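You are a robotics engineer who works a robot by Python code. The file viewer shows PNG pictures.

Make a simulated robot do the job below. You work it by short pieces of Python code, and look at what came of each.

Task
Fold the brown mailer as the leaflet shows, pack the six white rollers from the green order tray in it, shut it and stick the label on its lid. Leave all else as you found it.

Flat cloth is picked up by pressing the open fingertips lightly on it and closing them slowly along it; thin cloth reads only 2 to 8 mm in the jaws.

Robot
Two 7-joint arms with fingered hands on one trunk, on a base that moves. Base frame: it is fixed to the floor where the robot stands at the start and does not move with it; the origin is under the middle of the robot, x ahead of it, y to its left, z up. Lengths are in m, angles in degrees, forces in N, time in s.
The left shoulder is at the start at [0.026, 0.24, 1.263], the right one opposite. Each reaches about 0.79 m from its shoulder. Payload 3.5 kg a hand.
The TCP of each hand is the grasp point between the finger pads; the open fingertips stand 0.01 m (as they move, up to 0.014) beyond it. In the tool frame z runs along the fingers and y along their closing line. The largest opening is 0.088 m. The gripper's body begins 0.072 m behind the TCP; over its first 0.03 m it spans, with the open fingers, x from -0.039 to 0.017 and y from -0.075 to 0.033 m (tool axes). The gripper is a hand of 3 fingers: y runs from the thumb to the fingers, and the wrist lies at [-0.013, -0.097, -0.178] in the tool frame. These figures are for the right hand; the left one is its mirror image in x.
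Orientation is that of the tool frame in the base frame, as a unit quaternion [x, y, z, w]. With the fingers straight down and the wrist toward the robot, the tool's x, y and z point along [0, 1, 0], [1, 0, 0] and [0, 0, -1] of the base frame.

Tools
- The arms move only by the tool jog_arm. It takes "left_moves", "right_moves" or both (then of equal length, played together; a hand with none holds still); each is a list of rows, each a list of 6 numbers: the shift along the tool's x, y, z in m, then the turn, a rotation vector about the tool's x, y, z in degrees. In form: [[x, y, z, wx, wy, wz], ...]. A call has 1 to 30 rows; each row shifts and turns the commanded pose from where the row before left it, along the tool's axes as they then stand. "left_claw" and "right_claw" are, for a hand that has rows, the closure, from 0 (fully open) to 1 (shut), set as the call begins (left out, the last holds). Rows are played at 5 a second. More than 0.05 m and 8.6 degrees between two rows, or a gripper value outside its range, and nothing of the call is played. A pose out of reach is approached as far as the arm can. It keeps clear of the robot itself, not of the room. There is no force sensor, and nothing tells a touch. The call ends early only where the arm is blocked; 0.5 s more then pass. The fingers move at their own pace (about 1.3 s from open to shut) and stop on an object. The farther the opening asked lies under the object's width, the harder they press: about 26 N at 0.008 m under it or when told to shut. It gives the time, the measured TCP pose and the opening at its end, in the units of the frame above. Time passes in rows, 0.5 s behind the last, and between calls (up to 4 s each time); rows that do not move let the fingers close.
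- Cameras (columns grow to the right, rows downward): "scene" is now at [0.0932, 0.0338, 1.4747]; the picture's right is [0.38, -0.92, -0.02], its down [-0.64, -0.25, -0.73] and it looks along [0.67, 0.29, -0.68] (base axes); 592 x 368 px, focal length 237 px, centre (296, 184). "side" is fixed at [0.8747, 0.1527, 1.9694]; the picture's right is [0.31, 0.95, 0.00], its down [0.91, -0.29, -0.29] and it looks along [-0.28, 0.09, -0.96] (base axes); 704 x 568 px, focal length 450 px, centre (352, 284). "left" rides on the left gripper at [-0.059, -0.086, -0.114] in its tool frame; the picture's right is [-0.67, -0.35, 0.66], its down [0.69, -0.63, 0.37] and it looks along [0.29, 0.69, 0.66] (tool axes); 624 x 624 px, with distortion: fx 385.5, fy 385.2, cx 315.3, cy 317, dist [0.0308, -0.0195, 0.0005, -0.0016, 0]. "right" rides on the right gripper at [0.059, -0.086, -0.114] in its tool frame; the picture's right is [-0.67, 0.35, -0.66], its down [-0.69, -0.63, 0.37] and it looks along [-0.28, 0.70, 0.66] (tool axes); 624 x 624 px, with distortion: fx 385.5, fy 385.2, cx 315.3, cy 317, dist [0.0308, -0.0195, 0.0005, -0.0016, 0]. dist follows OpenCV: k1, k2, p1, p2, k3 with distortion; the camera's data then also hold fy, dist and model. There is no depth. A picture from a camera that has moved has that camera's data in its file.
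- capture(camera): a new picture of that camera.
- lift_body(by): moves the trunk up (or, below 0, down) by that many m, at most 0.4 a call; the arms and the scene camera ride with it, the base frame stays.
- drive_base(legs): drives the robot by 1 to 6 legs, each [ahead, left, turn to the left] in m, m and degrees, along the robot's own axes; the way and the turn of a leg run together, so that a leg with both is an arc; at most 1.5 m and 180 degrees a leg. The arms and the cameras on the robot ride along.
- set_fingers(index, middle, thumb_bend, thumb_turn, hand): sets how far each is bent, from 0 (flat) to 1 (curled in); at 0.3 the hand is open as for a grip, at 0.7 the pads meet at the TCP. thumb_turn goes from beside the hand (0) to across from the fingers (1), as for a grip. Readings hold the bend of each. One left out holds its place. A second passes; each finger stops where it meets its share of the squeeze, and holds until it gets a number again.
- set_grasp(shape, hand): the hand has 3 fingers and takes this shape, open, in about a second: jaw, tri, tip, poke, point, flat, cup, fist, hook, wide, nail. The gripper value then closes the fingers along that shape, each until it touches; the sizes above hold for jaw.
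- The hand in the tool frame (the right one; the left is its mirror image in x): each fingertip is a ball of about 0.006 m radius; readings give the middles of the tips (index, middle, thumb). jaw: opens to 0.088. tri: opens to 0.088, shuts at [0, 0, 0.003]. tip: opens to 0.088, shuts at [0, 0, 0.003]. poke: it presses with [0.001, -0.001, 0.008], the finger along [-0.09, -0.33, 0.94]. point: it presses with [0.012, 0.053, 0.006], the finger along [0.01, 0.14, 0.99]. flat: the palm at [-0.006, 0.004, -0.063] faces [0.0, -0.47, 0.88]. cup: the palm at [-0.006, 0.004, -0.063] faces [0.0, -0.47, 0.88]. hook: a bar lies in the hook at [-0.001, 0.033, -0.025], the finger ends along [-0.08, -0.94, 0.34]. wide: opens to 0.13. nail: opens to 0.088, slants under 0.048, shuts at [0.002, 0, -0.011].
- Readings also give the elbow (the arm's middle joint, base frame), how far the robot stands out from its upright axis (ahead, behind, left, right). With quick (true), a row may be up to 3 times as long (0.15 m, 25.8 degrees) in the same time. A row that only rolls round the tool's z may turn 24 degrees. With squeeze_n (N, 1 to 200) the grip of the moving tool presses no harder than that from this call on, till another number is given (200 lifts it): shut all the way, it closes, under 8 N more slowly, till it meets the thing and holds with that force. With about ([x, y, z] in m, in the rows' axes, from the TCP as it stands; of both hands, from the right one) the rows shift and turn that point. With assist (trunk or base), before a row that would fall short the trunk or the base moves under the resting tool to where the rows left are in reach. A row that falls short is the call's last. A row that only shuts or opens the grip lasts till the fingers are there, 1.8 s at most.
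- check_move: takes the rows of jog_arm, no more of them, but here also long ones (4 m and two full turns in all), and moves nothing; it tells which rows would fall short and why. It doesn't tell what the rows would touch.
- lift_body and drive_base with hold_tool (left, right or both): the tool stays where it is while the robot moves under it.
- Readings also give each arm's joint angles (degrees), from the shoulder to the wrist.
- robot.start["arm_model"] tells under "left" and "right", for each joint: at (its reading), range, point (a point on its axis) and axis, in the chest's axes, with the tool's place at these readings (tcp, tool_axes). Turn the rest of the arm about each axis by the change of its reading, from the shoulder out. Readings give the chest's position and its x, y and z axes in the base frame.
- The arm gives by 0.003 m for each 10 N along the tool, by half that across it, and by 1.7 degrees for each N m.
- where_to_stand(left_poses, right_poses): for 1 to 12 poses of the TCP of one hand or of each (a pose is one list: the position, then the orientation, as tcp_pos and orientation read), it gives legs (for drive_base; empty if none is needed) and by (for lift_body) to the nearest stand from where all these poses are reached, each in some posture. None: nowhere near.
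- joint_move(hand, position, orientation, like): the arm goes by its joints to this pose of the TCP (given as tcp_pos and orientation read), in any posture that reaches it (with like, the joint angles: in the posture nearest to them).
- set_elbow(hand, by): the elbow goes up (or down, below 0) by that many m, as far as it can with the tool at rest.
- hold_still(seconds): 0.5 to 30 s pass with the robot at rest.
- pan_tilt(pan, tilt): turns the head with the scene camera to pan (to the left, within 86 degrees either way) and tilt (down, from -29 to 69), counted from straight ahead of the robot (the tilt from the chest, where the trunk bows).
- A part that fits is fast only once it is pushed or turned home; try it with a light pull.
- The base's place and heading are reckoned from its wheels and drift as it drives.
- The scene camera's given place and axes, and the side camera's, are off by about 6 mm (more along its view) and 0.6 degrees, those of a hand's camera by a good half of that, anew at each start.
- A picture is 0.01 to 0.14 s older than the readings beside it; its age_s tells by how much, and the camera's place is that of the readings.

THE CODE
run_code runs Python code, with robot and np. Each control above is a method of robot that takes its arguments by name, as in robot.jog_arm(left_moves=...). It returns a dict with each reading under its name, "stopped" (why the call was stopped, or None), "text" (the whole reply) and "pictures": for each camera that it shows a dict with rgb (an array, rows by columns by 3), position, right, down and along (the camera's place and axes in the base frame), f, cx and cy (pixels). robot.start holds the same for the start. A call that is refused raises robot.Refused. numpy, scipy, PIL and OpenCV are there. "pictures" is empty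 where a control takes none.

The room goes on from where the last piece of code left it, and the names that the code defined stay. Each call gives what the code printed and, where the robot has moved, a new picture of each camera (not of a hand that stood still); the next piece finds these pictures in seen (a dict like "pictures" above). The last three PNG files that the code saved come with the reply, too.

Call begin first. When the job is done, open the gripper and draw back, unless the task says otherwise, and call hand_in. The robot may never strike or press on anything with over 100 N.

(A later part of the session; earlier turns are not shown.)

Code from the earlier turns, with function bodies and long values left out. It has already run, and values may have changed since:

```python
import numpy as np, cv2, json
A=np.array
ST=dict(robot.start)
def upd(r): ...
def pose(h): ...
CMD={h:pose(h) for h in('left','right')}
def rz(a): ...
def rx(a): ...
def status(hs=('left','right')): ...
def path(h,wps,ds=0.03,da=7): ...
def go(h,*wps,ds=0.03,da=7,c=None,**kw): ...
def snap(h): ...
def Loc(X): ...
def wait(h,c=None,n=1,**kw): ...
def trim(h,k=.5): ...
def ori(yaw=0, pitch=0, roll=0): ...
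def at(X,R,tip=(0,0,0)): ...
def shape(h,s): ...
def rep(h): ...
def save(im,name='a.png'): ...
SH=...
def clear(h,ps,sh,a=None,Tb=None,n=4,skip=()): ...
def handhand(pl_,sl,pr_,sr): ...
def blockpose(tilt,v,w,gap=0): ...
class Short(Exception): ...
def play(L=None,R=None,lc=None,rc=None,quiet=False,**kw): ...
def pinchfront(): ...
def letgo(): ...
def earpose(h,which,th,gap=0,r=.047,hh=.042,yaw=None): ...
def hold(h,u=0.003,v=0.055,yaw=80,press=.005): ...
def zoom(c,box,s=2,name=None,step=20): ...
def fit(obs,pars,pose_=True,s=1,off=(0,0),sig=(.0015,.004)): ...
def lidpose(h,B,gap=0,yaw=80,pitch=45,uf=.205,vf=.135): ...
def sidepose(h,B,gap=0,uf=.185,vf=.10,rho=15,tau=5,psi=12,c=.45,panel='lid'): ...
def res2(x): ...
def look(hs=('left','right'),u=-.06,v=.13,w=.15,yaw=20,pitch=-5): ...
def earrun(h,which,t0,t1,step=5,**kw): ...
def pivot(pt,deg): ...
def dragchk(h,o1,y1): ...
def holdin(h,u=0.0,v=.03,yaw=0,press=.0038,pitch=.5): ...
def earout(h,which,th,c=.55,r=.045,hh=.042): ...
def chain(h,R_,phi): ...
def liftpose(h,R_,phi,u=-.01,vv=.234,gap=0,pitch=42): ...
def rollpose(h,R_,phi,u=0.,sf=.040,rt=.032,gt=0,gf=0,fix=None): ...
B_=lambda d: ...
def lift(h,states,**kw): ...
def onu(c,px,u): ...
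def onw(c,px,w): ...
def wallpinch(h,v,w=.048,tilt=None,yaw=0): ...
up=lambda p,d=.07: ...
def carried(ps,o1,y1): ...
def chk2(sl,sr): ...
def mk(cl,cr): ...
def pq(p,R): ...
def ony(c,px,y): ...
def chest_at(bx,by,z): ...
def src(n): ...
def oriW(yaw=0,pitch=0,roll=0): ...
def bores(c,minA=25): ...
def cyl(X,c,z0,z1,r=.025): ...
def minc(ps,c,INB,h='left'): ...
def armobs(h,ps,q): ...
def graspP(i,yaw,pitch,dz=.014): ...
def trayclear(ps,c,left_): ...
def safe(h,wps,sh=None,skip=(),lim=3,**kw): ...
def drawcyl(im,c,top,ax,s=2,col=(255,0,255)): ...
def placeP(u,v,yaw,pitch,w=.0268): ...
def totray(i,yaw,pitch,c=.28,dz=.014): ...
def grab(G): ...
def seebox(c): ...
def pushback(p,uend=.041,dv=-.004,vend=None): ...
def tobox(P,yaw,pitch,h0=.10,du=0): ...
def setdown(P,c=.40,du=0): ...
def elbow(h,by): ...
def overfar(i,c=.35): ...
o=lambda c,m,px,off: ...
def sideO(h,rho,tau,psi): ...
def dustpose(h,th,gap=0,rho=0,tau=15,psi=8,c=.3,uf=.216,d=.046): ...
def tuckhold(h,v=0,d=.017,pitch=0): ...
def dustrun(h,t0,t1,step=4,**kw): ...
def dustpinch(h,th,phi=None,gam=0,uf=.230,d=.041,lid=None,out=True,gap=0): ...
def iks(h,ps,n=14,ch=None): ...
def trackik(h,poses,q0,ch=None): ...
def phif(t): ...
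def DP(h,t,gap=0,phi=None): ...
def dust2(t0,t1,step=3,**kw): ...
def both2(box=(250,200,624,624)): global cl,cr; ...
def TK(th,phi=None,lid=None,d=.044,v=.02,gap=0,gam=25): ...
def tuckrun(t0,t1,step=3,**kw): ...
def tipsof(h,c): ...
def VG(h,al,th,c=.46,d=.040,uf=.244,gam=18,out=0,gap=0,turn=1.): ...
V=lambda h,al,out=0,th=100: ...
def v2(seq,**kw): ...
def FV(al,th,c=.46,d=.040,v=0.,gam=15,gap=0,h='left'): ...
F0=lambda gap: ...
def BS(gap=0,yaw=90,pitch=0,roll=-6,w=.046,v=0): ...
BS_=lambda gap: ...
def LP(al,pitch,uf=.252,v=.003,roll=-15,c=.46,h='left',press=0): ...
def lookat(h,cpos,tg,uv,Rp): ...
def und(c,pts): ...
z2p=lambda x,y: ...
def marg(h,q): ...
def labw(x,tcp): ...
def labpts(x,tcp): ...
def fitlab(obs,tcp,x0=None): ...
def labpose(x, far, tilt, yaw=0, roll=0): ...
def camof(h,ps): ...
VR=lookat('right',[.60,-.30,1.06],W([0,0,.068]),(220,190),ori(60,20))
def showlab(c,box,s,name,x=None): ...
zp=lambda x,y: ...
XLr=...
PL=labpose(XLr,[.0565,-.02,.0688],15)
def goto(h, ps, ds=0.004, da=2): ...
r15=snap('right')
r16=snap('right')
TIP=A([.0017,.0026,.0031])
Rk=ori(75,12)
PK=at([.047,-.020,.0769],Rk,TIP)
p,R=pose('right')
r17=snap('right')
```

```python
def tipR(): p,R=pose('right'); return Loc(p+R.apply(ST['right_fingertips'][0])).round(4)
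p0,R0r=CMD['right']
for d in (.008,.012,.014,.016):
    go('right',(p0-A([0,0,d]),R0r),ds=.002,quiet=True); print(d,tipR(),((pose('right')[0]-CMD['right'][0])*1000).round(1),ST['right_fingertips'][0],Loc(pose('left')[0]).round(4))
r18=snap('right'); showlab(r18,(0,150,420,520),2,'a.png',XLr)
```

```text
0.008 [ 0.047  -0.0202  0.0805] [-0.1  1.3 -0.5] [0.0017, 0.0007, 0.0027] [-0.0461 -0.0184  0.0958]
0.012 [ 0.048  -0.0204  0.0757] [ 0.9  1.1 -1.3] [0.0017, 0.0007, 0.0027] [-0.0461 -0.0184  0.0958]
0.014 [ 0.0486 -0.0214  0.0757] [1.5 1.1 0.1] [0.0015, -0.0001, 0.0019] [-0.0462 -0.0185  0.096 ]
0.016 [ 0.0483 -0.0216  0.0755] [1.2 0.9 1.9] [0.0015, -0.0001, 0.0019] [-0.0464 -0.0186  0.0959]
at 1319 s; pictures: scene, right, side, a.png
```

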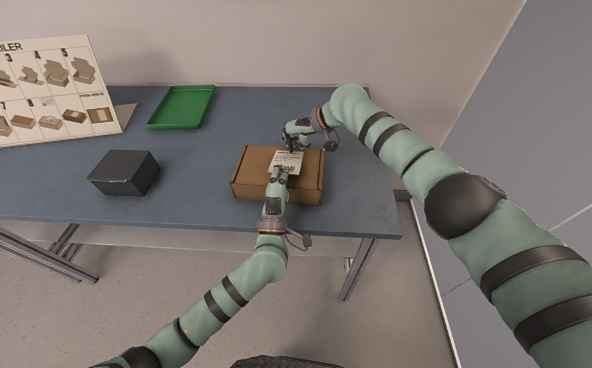

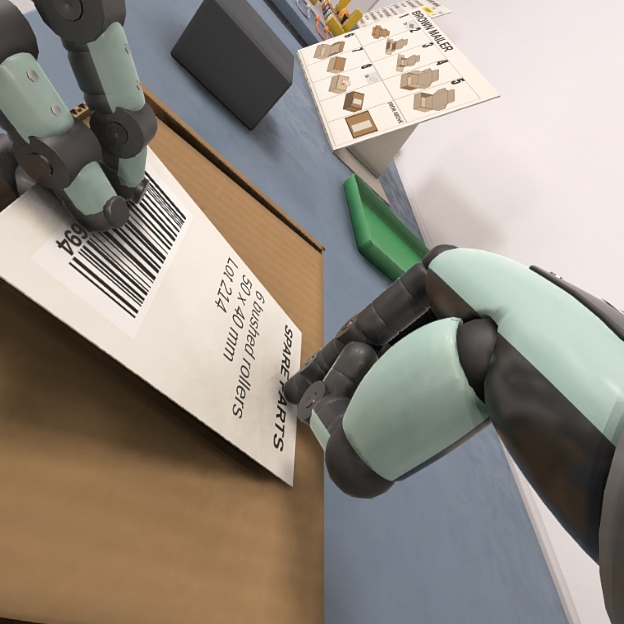

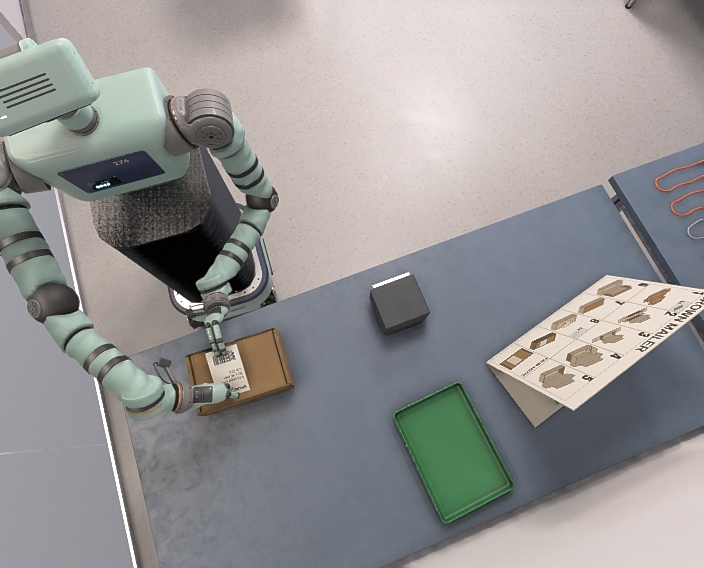

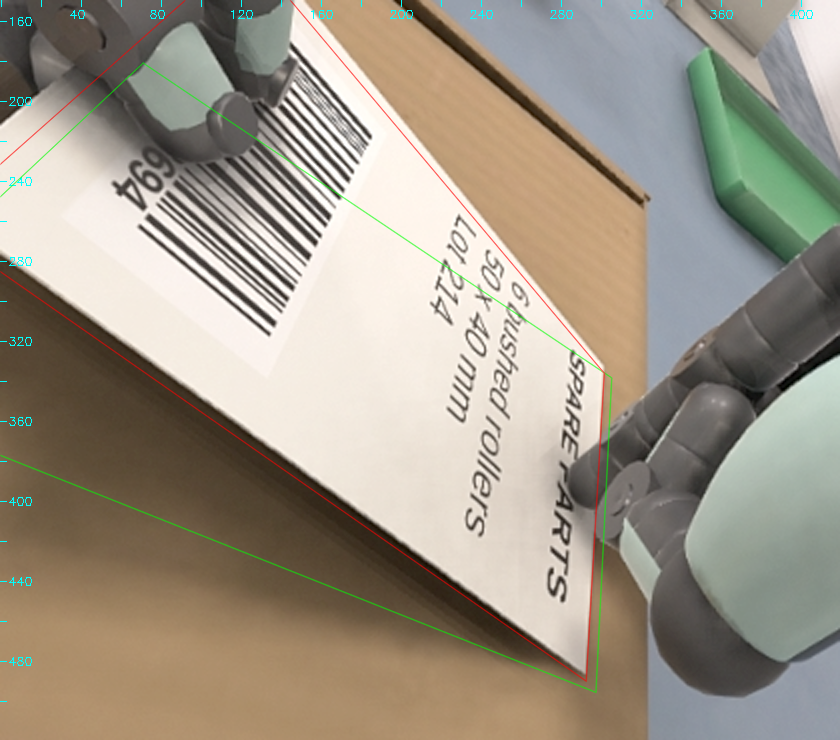

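```python
print({k:v for k,v in ST.items() if 'bend' in k or 'finger' in k})
r=upd(robot.set_fingers(index=.60,middle=.60,hand='left')); print(r['stopped'],ST['left_fingertips'],{k:v for k,v in ST.items() if 'bend' in k})
print(Loc(pose('left')[0]).round(4),tipR())
r19=snap('right'); l19=snap('left'); save(r19['rgb'],'a.png'); zoom(l19,(200,280,500,580),3,'b.png')
```

```text
{'left_bend': [0.7, 0.71, 0.71, 1.0], 'left_fingertips': [[-0.0072, 0.0023, 0.0026], [0.0087, 0.0037, 0.0031], [-0.0016, -0.0051, 0.0019]], 'right_bend': [0.71, 0.93, 1.0, 1.0], 'right_fingertips': [[0.0015, -0.0001, 0.0019], [-0.0082, -0.003, -0.0396], [0.0049, -0.0028, -0.035]]}
None [[-0.0098, 0.0138, 0.006], [0.0062, 0.0145, 0.0038], [-0.0012, -0.0059, 0.0035]] {'left_bend': [0.57, 0.62, 0.71, 1.0], 'right_bend': [0.71, 0.93, 1.0, 1.0]}
[-0.0467 -0.0194  0.0961] [ 0.0485 -0.0204  0.0752]
at 1321 s; pictures: scene, left, side, a.png, b.png
```

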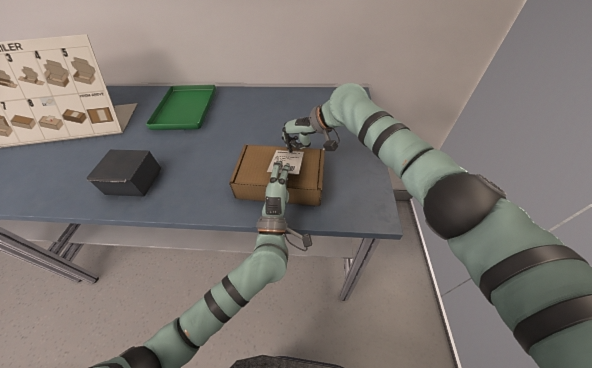

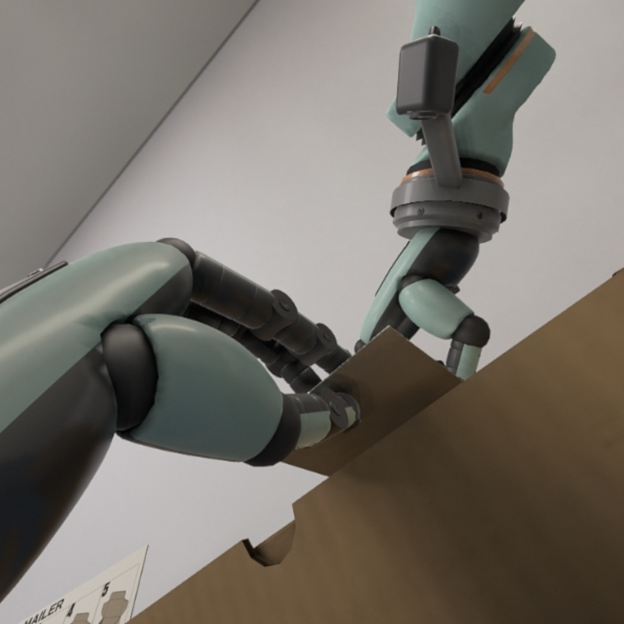

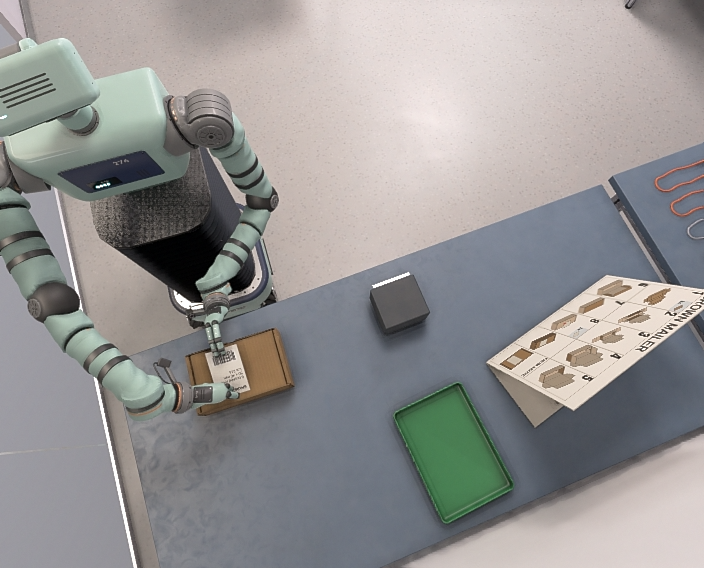

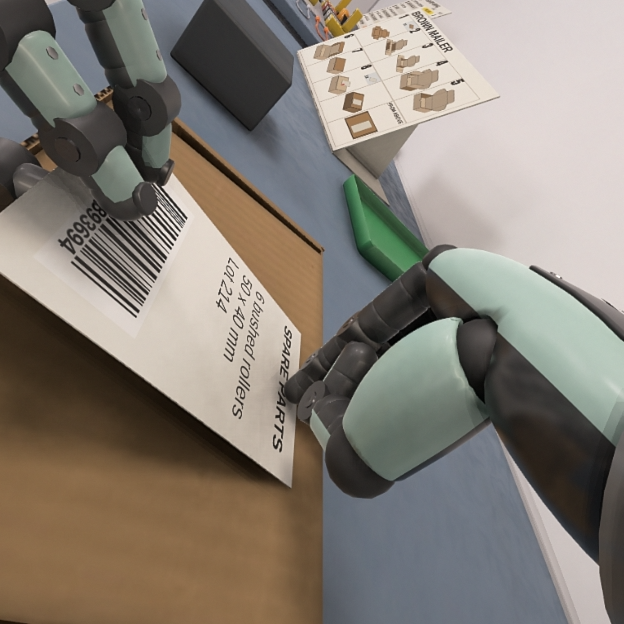

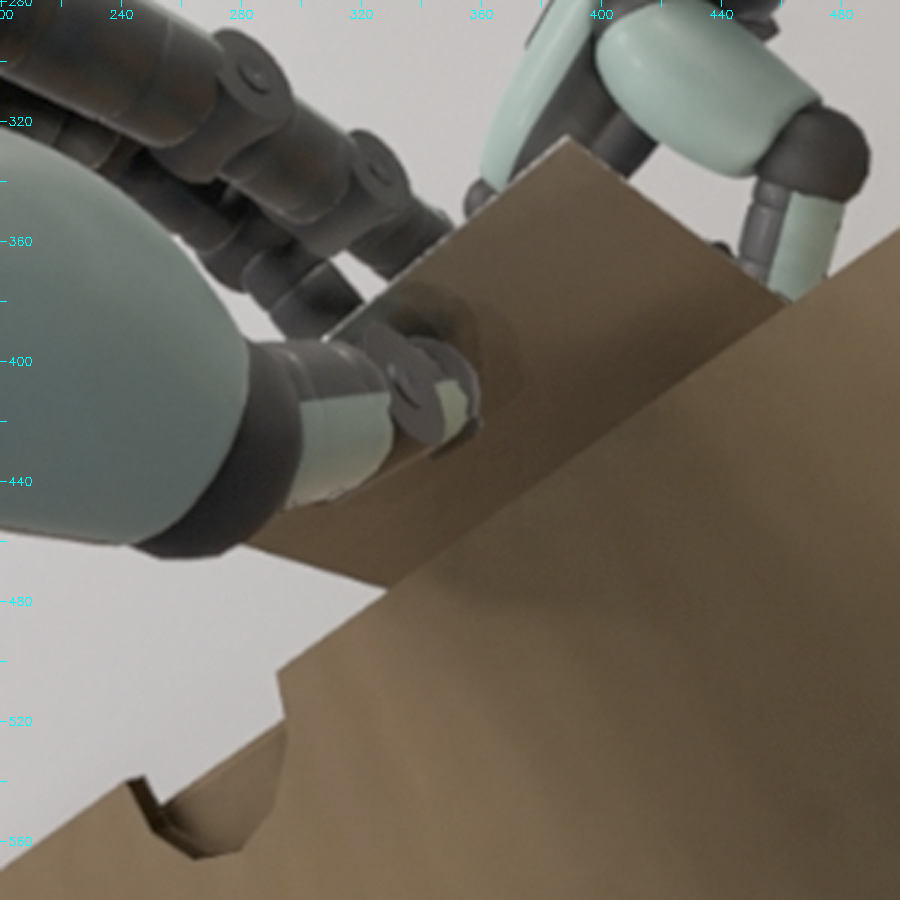

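```python
p,R=CMD['left']; go('left',(p+A([-.010,0,0]),R),ds=.002); print(Loc(pose('left')[0]).round(4),tipR(),ST['left_fingertips'])
r20=snap('right'); save(r20['rgb'],'a.png')
```

```text
left p [ 0.6197 -0.1012  0.8971] err mm [ 1.5  0.2 -1.3] rot [ 0.   0.2 -0.1] w 0.0113 J [16.6, 13.7, -34.6, 102.2, 59.7, 54.1, -84.4]
[-0.0556 -0.0192  0.0946] [ 0.0486 -0.0203  0.0747] [[-0.0106, 0.0179, 0.0078], [0.0062, 0.0145, 0.0038], [-0.0012, -0.0059, 0.0035]]
at 1322 s; pictures: scene, left, side, a.png
```

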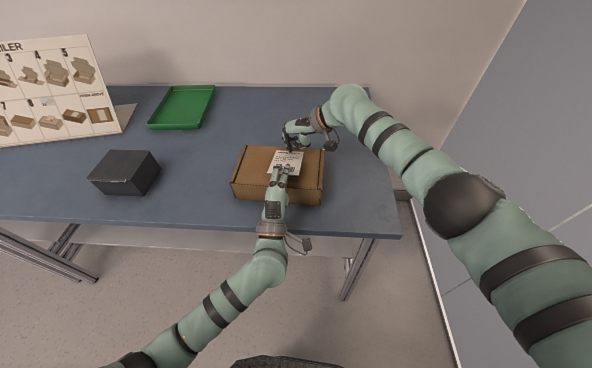

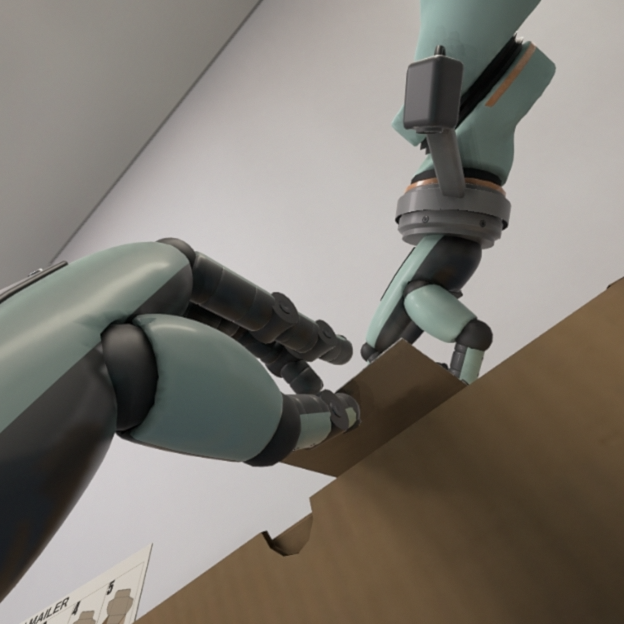

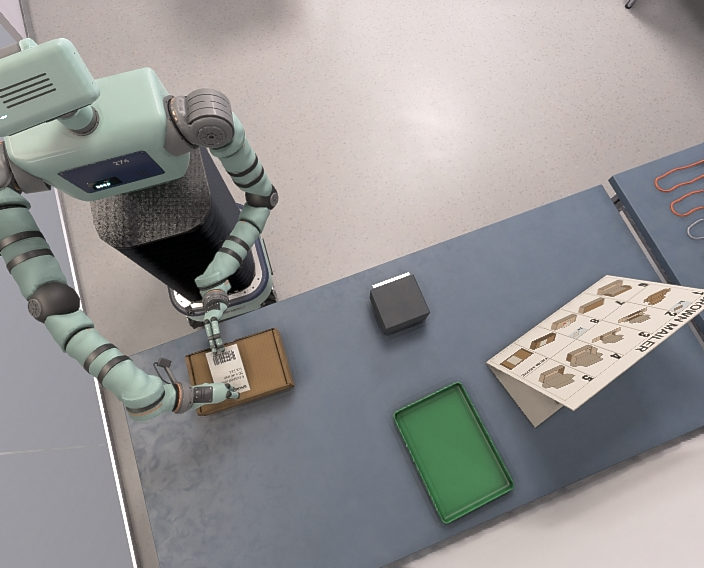

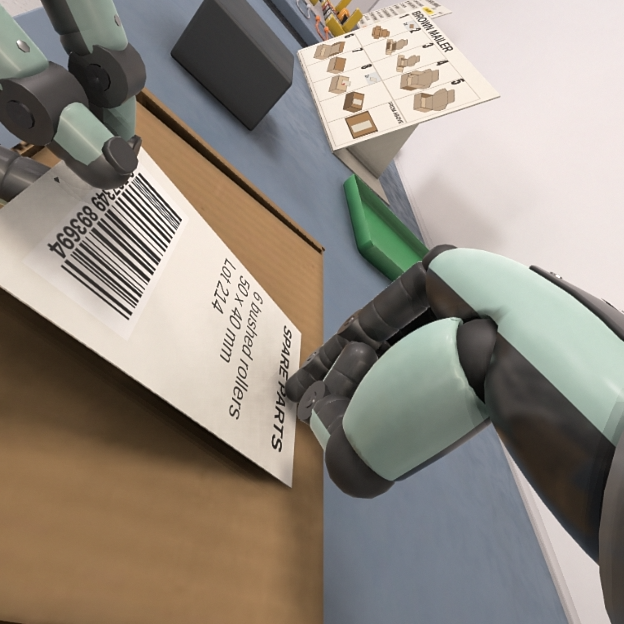

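```python
p,R=CMD['left']; go('left',(p+A([-.022,0,.001]),R),ds=.002); wait('left',n=2); print(Loc(pose('left')[0]).round(4),tipR(),ST['left_fingertips'])
r21=snap('right'); showlab(r21,(0,60,420,520),2,'a.png')
```

```text
left p [ 0.5974 -0.1022  0.8985] err mm [ 1.2 -0.8 -0.9] rot [-0.   0.2 -0.2] w 0.02 J [13.5, 14.5, -36.2, 106.1, 59.2, 55.0, -86.4]
[-0.0778 -0.0202  0.096 ] [ 0.0466 -0.0208  0.0731] [[-0.0063, 0.0328, 0.006], [0.0093, 0.0162, 0.0025], [-0.0012, -0.0059, 0.0035]]
at 1326 s; pictures: scene, left, side, a.png
```

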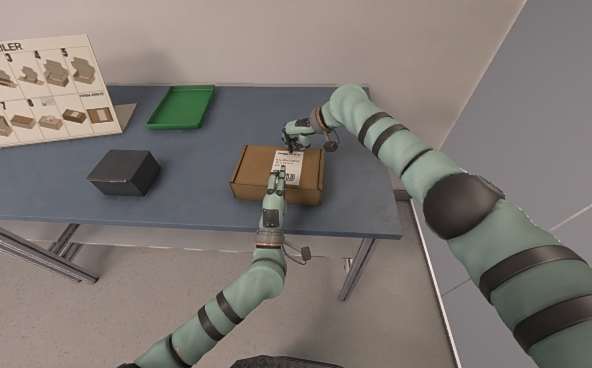

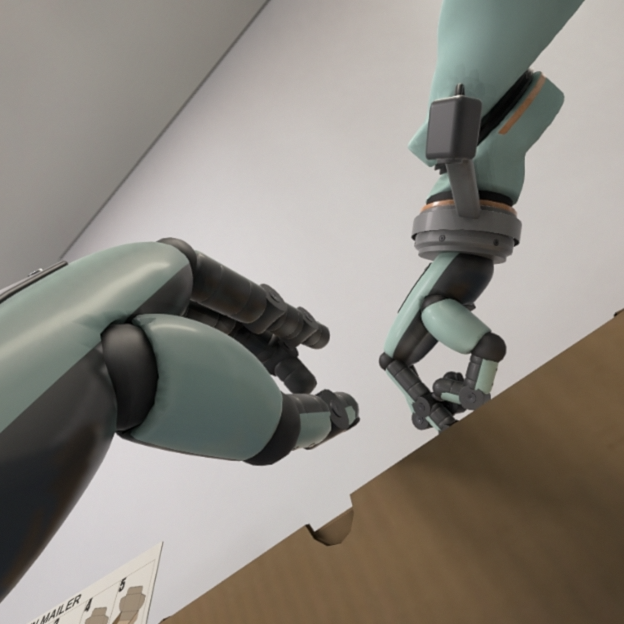

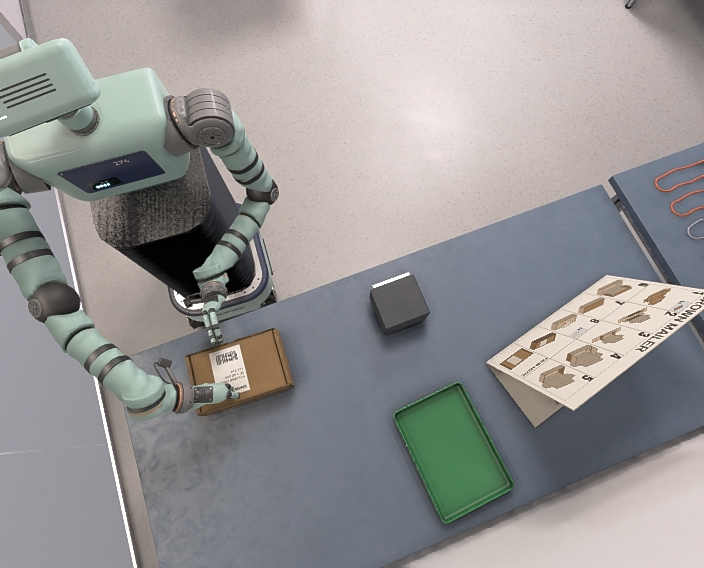

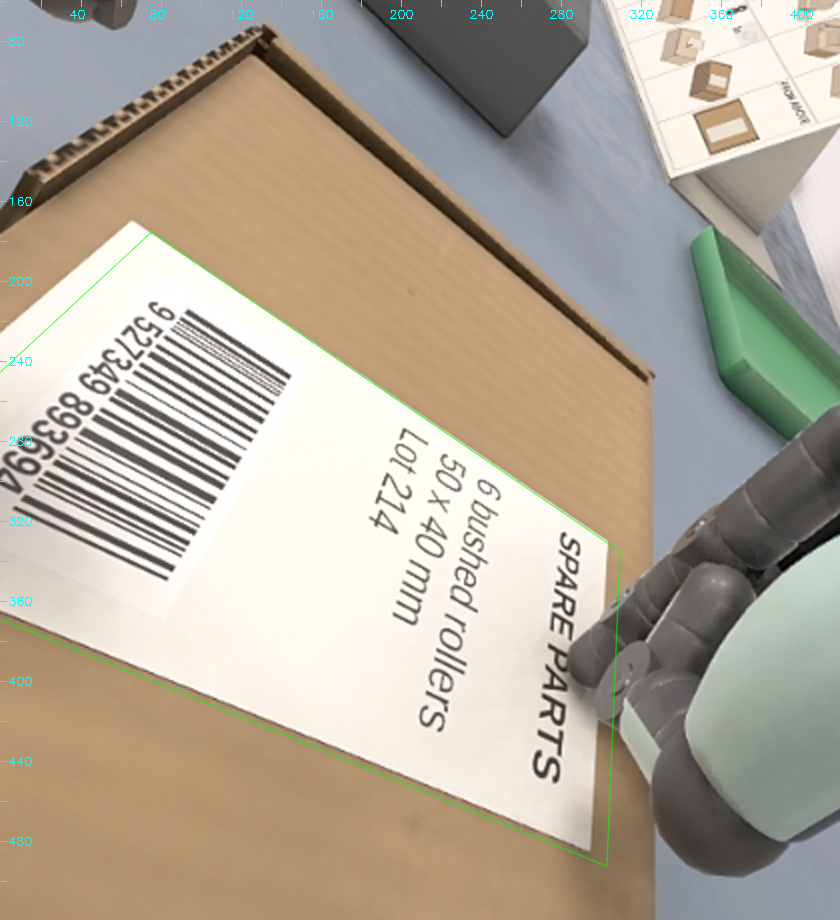

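```python
p,R=CMD['left']; go('left',(p+A([-.04,.01,.015]),R),ds=.015,quiet=True); wait('left',c=.5,n=2)
p,R=CMD['left']; safe('left',[(A([.55,.06,.96]),R)],sh=.5)
TIP=A([.0016,.0005,.0024]); Rk=ori(75,12)
def press(u,v,depth=.003,hold=4):
    w=.0731-(.047-u)*.04; P=at([u,v,w-depth],Rk,TIP); H=at([u,v,.084],Rk,TIP)
    p,R=CMD['right']
    s=path('right',[(A([p[0],p[1],H[0][2]]),R),H],.02,5)+[H]
    s+=[(H[0]+(P[0]-H[0])*t,Rk) for t in (.3,.55,.75,.9,1)]+[P]*hold
    play(R=s,quiet=True); print((u,v),'tip',tipR(),'err',((pose('right')[0]-P[0])*1000).round(1),ST['right_fingertips'][0])
press(-.003,-.02,hold=8)
r22=snap('right'); showlab(r22,(0,60,500,620),2,'a.png')
```

```text
clear thumbtip-F:50 at 0/6
left p [0.5491 0.0608 0.9606] err mm [-0.9  0.8  0.6] rot [ 0.   0.1 -0.4] w 0.0426 J [-2.3, 39.4, -18.7, 129.5, 77.8, 48.4, -80.2]
(-0.003, -0.02) tip [-0.0041 -0.0209  0.071 ] err [-0.7 -0.1  3.6] [0.0017, -0.0005, 0.0029]
at 1334 s; pictures: scene, right, left, side, a.png
```

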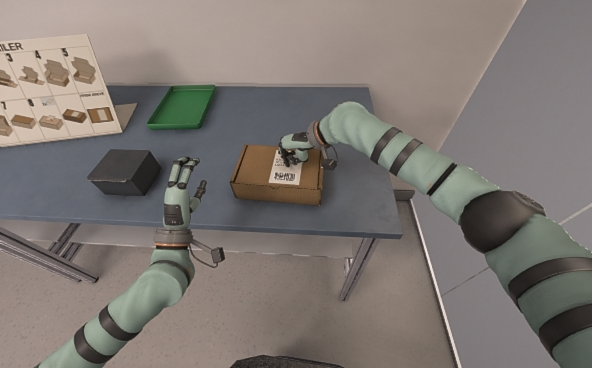

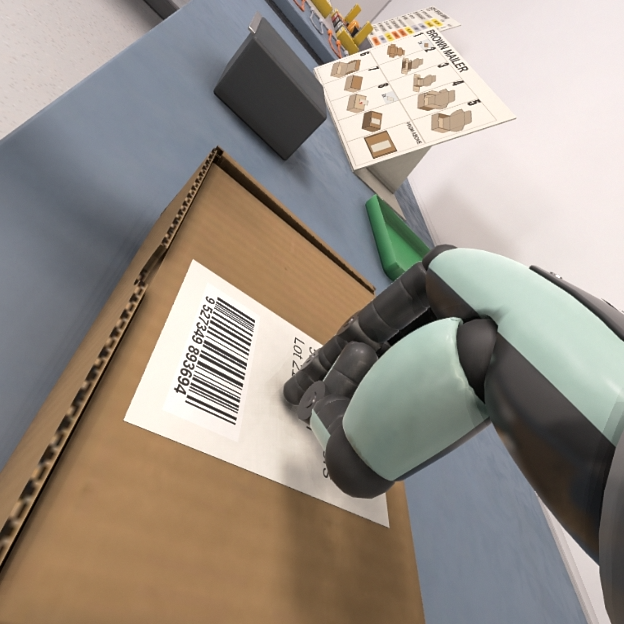

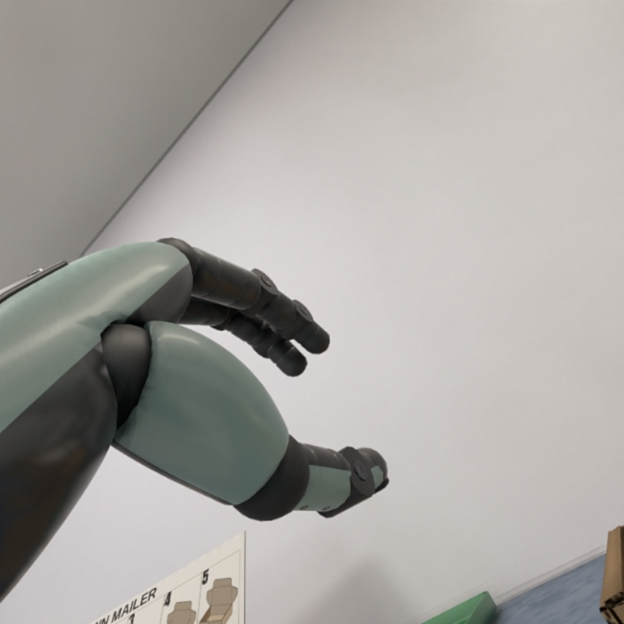

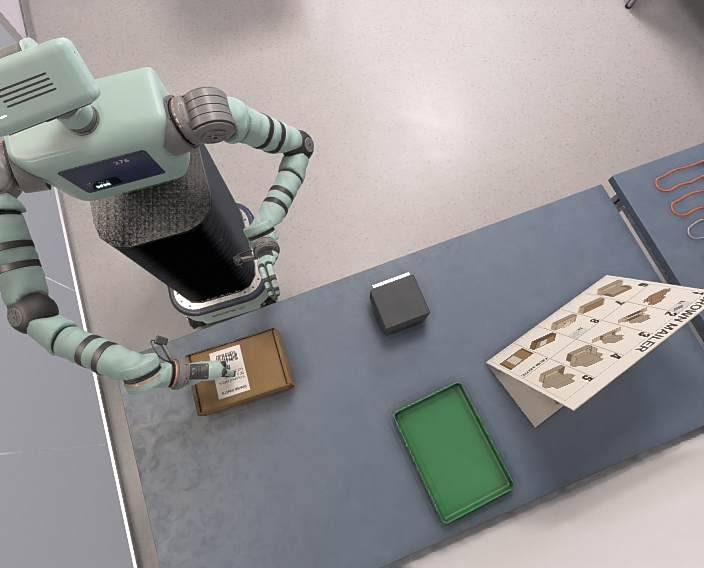

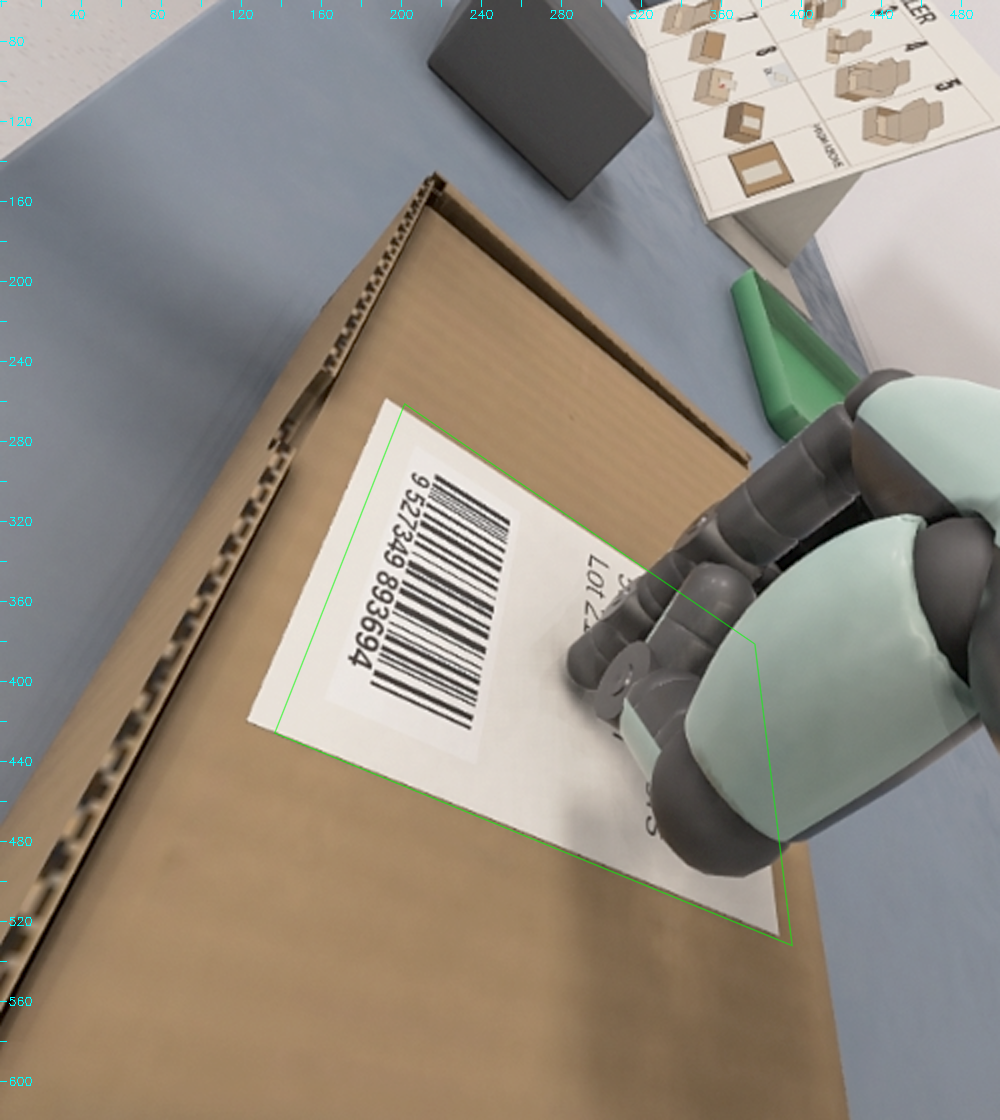

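```python
for u,v in [(.019,-.02),(.041,-.02),(.041,.007),(.019,.007),(-.004,.007),(-.027,.007),(-.049,.007),(-.049,-.02),(-.027,-.02),(-.027,-.046),(-.049,-.046),(-.004,-.046),(.019,-.046),(.041,-.046)]:
    press(u,v,hold=3)
p,R=CMD['right']; go('right',(p+A([0,0,.04]),R),ds=.01,quiet=True)
safe('right',[VR],sh='poke'); wait('right',n=2)
r23=snap('right'); showlab(r23,(0,30,330,420),3,'a.png')
```

```text
(0.019, -0.02) tip [ 0.0183 -0.0208  0.0719] err [-0.3 -0.2  3.5] [0.0018, -0.0003, 0.0028]
(0.041, -0.02) tip [ 0.0405 -0.0197  0.0727] err [0.2 1.9 2.6] [0.0018, -0.0011, 0.0018]
(0.041, 0.007) tip [0.0408 0.0076 0.0736] err [0.4 2.2 3.5] [0.0018, -0.0011, 0.0018]
(0.019, 0.007) tip [0.0175 0.0087 0.0707] err [-0.7  1.9  1.8] [0.0024, 0.0001, 0.0024]
(-0.004, 0.007) tip [-0.0048  0.0089  0.0712] err [0.  2.1 3.2] [0.0024, 0.0001, 0.0024]
(-0.027, 0.007) tip [-0.0292  0.0071  0.07  ] err [-1.4  0.3  2.9] [0.0024, 0.0001, 0.0024]
(-0.049, 0.007) tip [-0.0507  0.0079  0.0692] err [-0.9  1.1  3. ] [0.0024, 0.0001, 0.0024]
(-0.049, -0.02) tip [-0.0503 -0.0203  0.0682] err [-1.1 -0.3  2.9] [0.0018, 0.0003, 0.0033]
(-0.027, -0.02) tip [-0.0286 -0.0203  0.0695] err [-1.4 -0.3  3.3] [0.0018, 0.0003, 0.0033]
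(-0.027, -0.046) tip [-0.0279 -0.0472  0.072 ] err [0.1 0.4 3.9] [0.0021, -0.0011, 0.0011]
(-0.049, -0.046) tip [-0.0506 -0.0446  0.0683] err [-1.   1.1  1.8] [0.0022, 0.0007, 0.0022]
(-0.004, -0.046) tip [-0.0069 -0.0462  0.0708] err [-1.5  0.7  3.2] [0.0027, -0.0008, 0.0026]
(0.019, -0.046) tip [ 0.0175 -0.0452  0.0722] err [-1.3  0.   2.9] [0.002, 0.0013, 0.0022]
(0.041, -0.046) tip [ 0.04   -0.0447  0.0746] err [-0.  2.  4.] [0.0023, -0.0003, 0.0015]
clear indextip-lid:43 at 0/5
right p [ 0.6901 -0.243   0.9456] err mm [-0.6 -0.  -2. ] rot [-0.2 -0.1  0. ] w 0.0 J [84.1, 40.4, -56.2, 74.7, 110.8, -72.8, 1.9]
at 1376 s; pictures: scene, right, side, a.png
```

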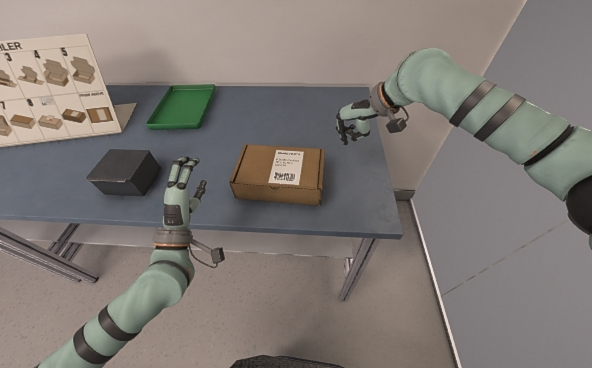

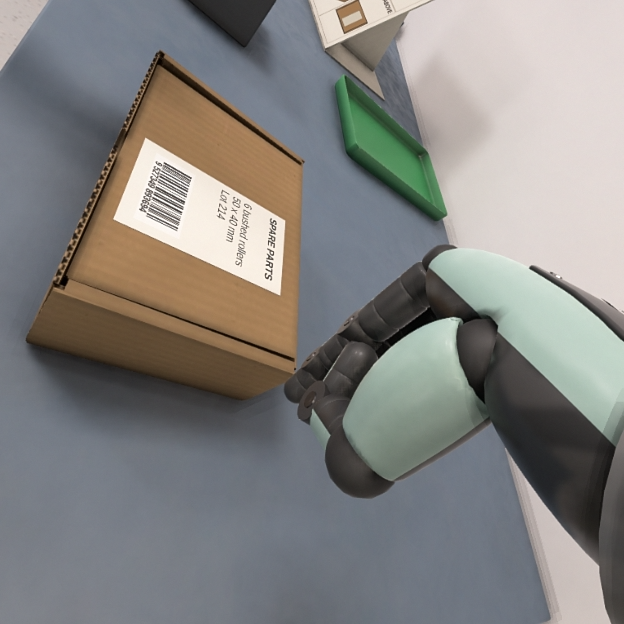

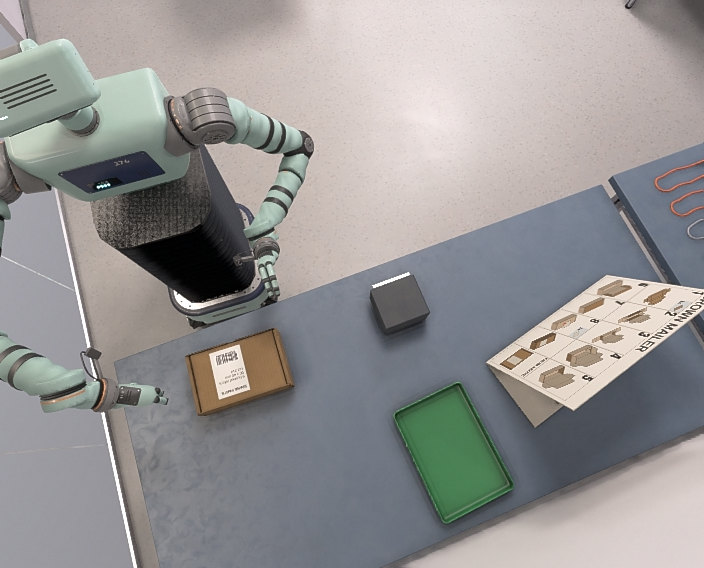

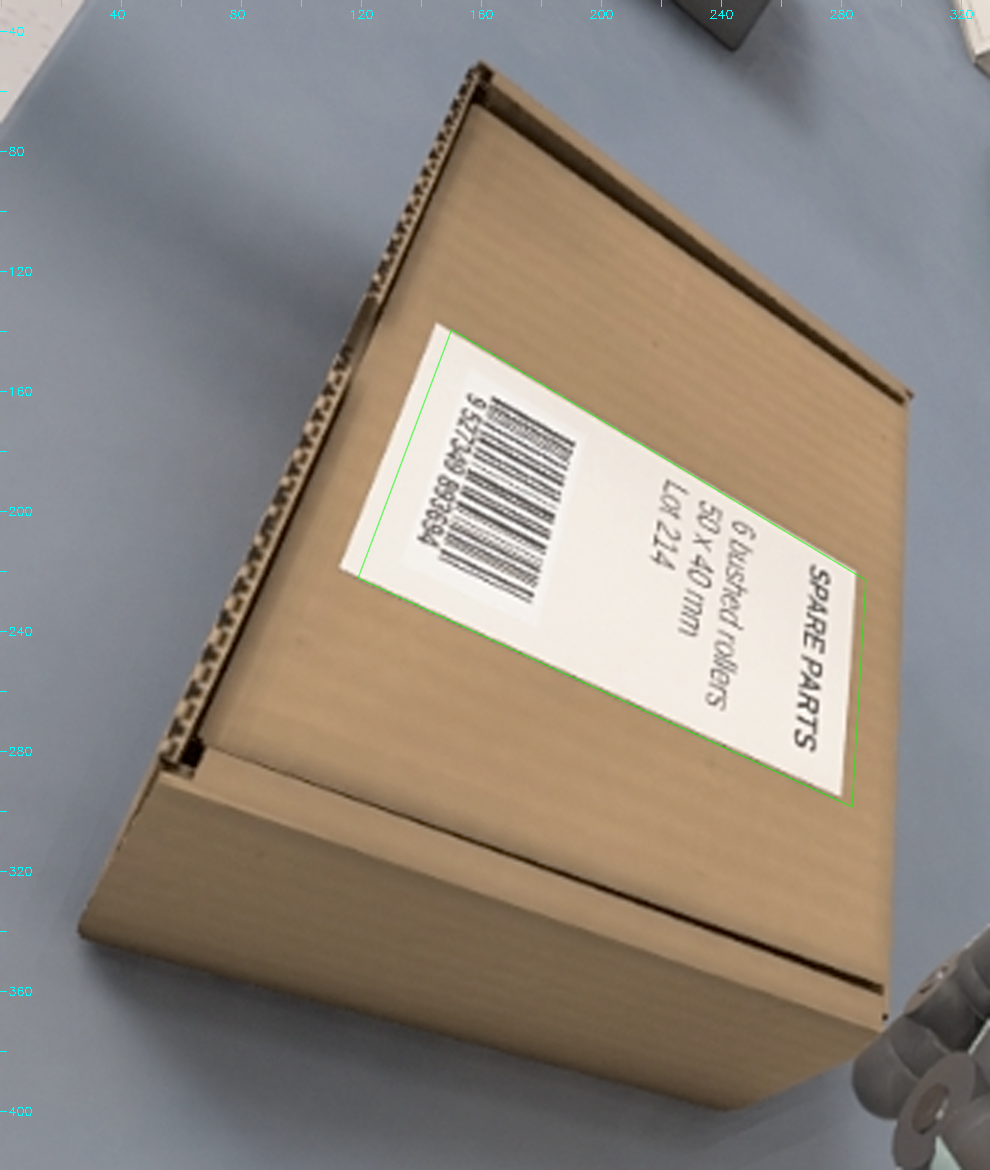

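```python
H=at([-.006,-.02,.084],Rk,TIP)
safe('right',[up(H,.04),H],sh='poke',ds=.02)
press(-.006,-.02,depth=.0005,hold=3)
ra=snap('right')
p,R=CMD['right']; go('right',(p+A([.006,0,0]),R),ds=.001); print(tipR())
rb=snap('right')
p,R=CMD['right']; go('right',(p+A([0,0,.04]),R),ds=.006,quiet=True)
safe('right',[VR],sh='poke'); wait('right',n=2)
r24=snap('right'); showlab(r24,(0,30,330,420),3,'c.png')
save(np.hstack([ra['rgb'][120:560,60:420],rb['rgb'][120:560,60:420]]),'a.png')
```

```text
clear indextip-lid:12 at 6/7
right p [ 0.6708 -0.1014  0.8879] err mm [ 0.3  2.  -0.8] rot [ 0.  -0.1  0.1] w 0.0 J [79.5, 20.5, -53.9, 63.8, 103.0, -59.6, -13.6]
(-0.006, -0.02) tip [-0.0062 -0.0191  0.0708] err [0.7 1.7 0.1] [0.0022, -0.0004, 0.002]
right p [ 0.6761 -0.1023  0.8751] err mm [-0.4  1.1 -0.1] rot [0.2 0.  0.1] w 0.0 J [78.8, 18.7, -53.2, 59.9, 103.6, -59.3, -17.2]
[-0.0017 -0.0207  0.0704]
clear indextip-lid:45 at 0/5
right p [ 0.6904 -0.2411  0.9458] err mm [-0.3  1.9 -1.8] rot [0.1 0.  0.3] w 0.0 J [83.5, 39.9, -55.3, 74.4, 110.7, -73.3, 1.8]
at 1386 s; pictures: scene, side, c.png, a.png
```

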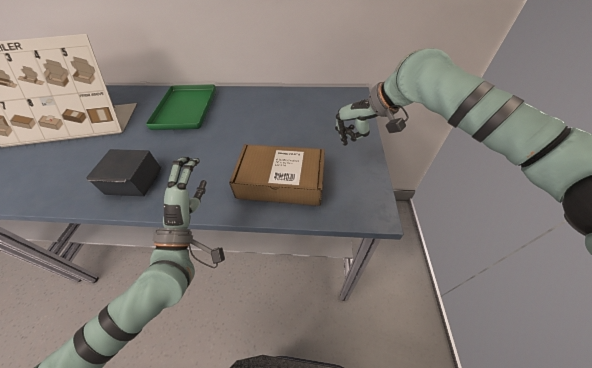

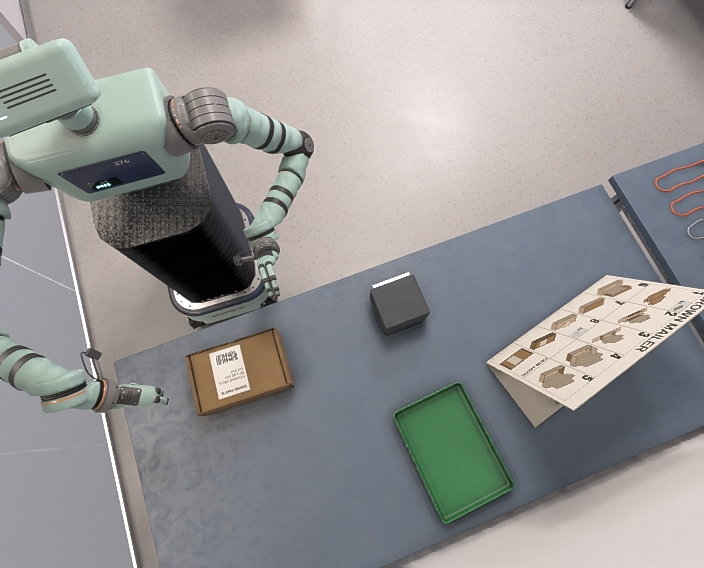

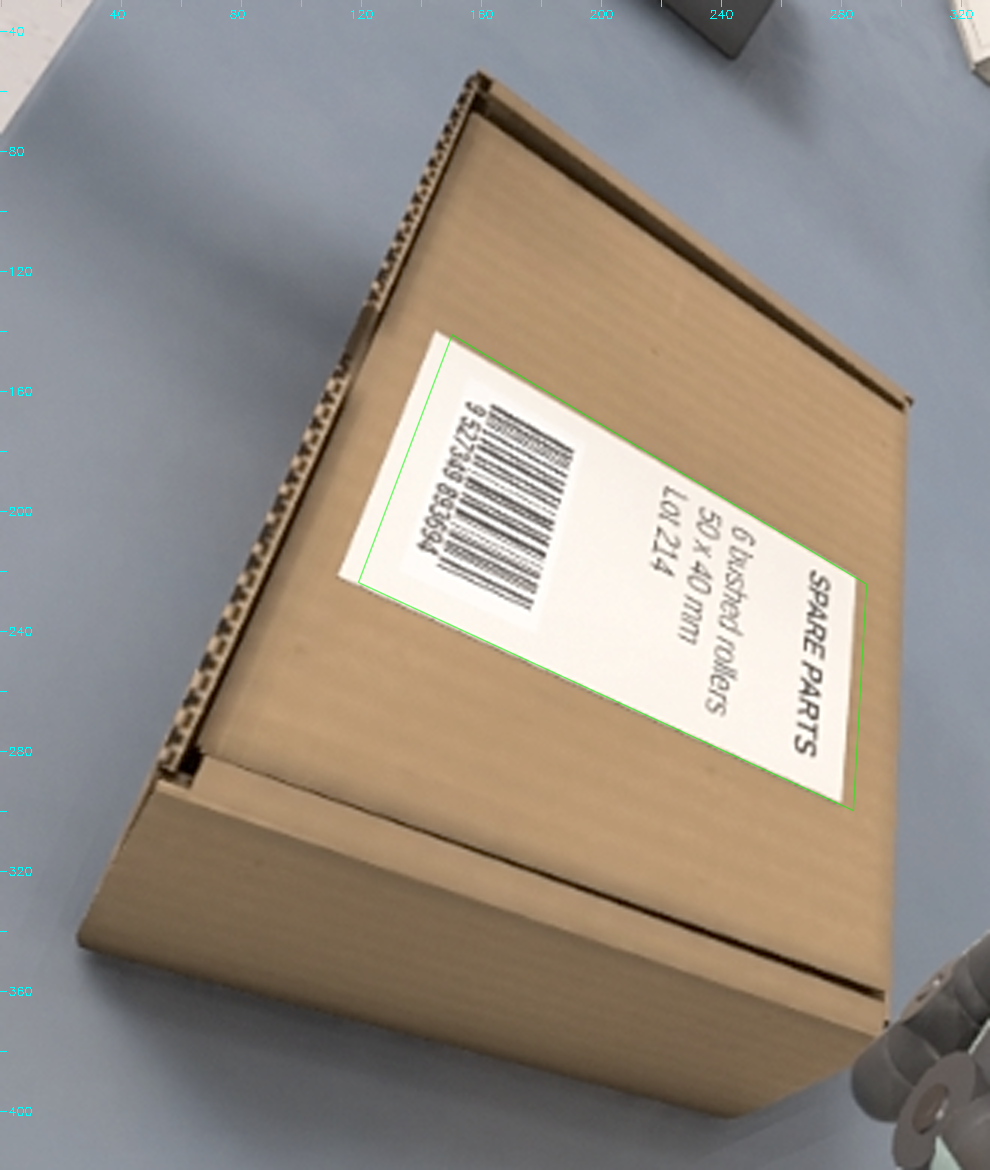

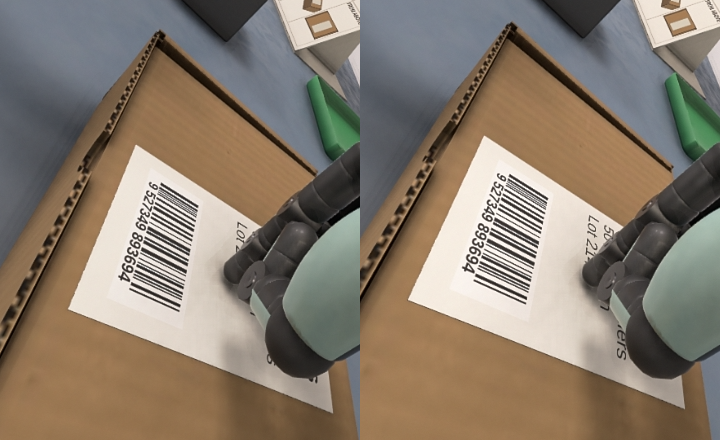

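```python
safe('right',[up(H,.04),H],sh='poke',ds=.02)
press(-.006,-.02,depth=.002,hold=3)
ra=snap('right')
p,R=CMD['right']; go('right',(p+A([.006,0,0]),R),ds=.001); print(tipR())
rb=snap('right')
press(-.004,-.02,depth=.0045,hold=10)
p,R=CMD['right']; go('right',(p+A([0,0,.04]),R),ds=.006,quiet=True)
safe('right',[VR],sh='poke'); wait('right',n=2)
r25=snap('right'); showlab(r25,(0,30,330,420),3,'c.png')
save(np.hstack([ra['rgb'][120:560,60:420],rb['rgb'][120:560,60:420]]),'a.png')
```

```text
clear indextip-lid:12 at 6/7
right p [ 0.6702 -0.1018  0.8876] err mm [-0.3  1.6 -1.1] rot [ 0. -0. -0.] w 0.0 J [79.6, 20.7, -54.9, 63.6, 103.4, -58.6, -14.1]
(-0.006, -0.02) tip [-0.0064 -0.0186  0.0716] err [0.3 1.4 3.2] [0.0022, 0.0002, 0.0029]
right p [ 0.6758 -0.1001  0.8756] err mm [-0.7  3.3  1.9] rot [ 0.1 -0.1 -0. ] w 0.0 J [79.1, 18.6, -54.0, 59.4, 104.1, -58.4, -17.8]
[-0.0017 -0.0179  0.0715]
(-0.004, -0.02) tip [-0.0054 -0.0181  0.071 ] err [-0.2  3.9  4.6] [0.0022, -0.0017, 0.0021]
clear indextip-lid:42 at 0/5
right p [ 0.6909 -0.2414  0.9465] err mm [ 0.2  1.6 -1.1] rot [0.2 0.  0.2] w 0.0 J [83.7, 39.9, -55.3, 74.3, 110.6, -73.2, 2.0]
at 1401 s; pictures: scene, side, c.png, a.png
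```

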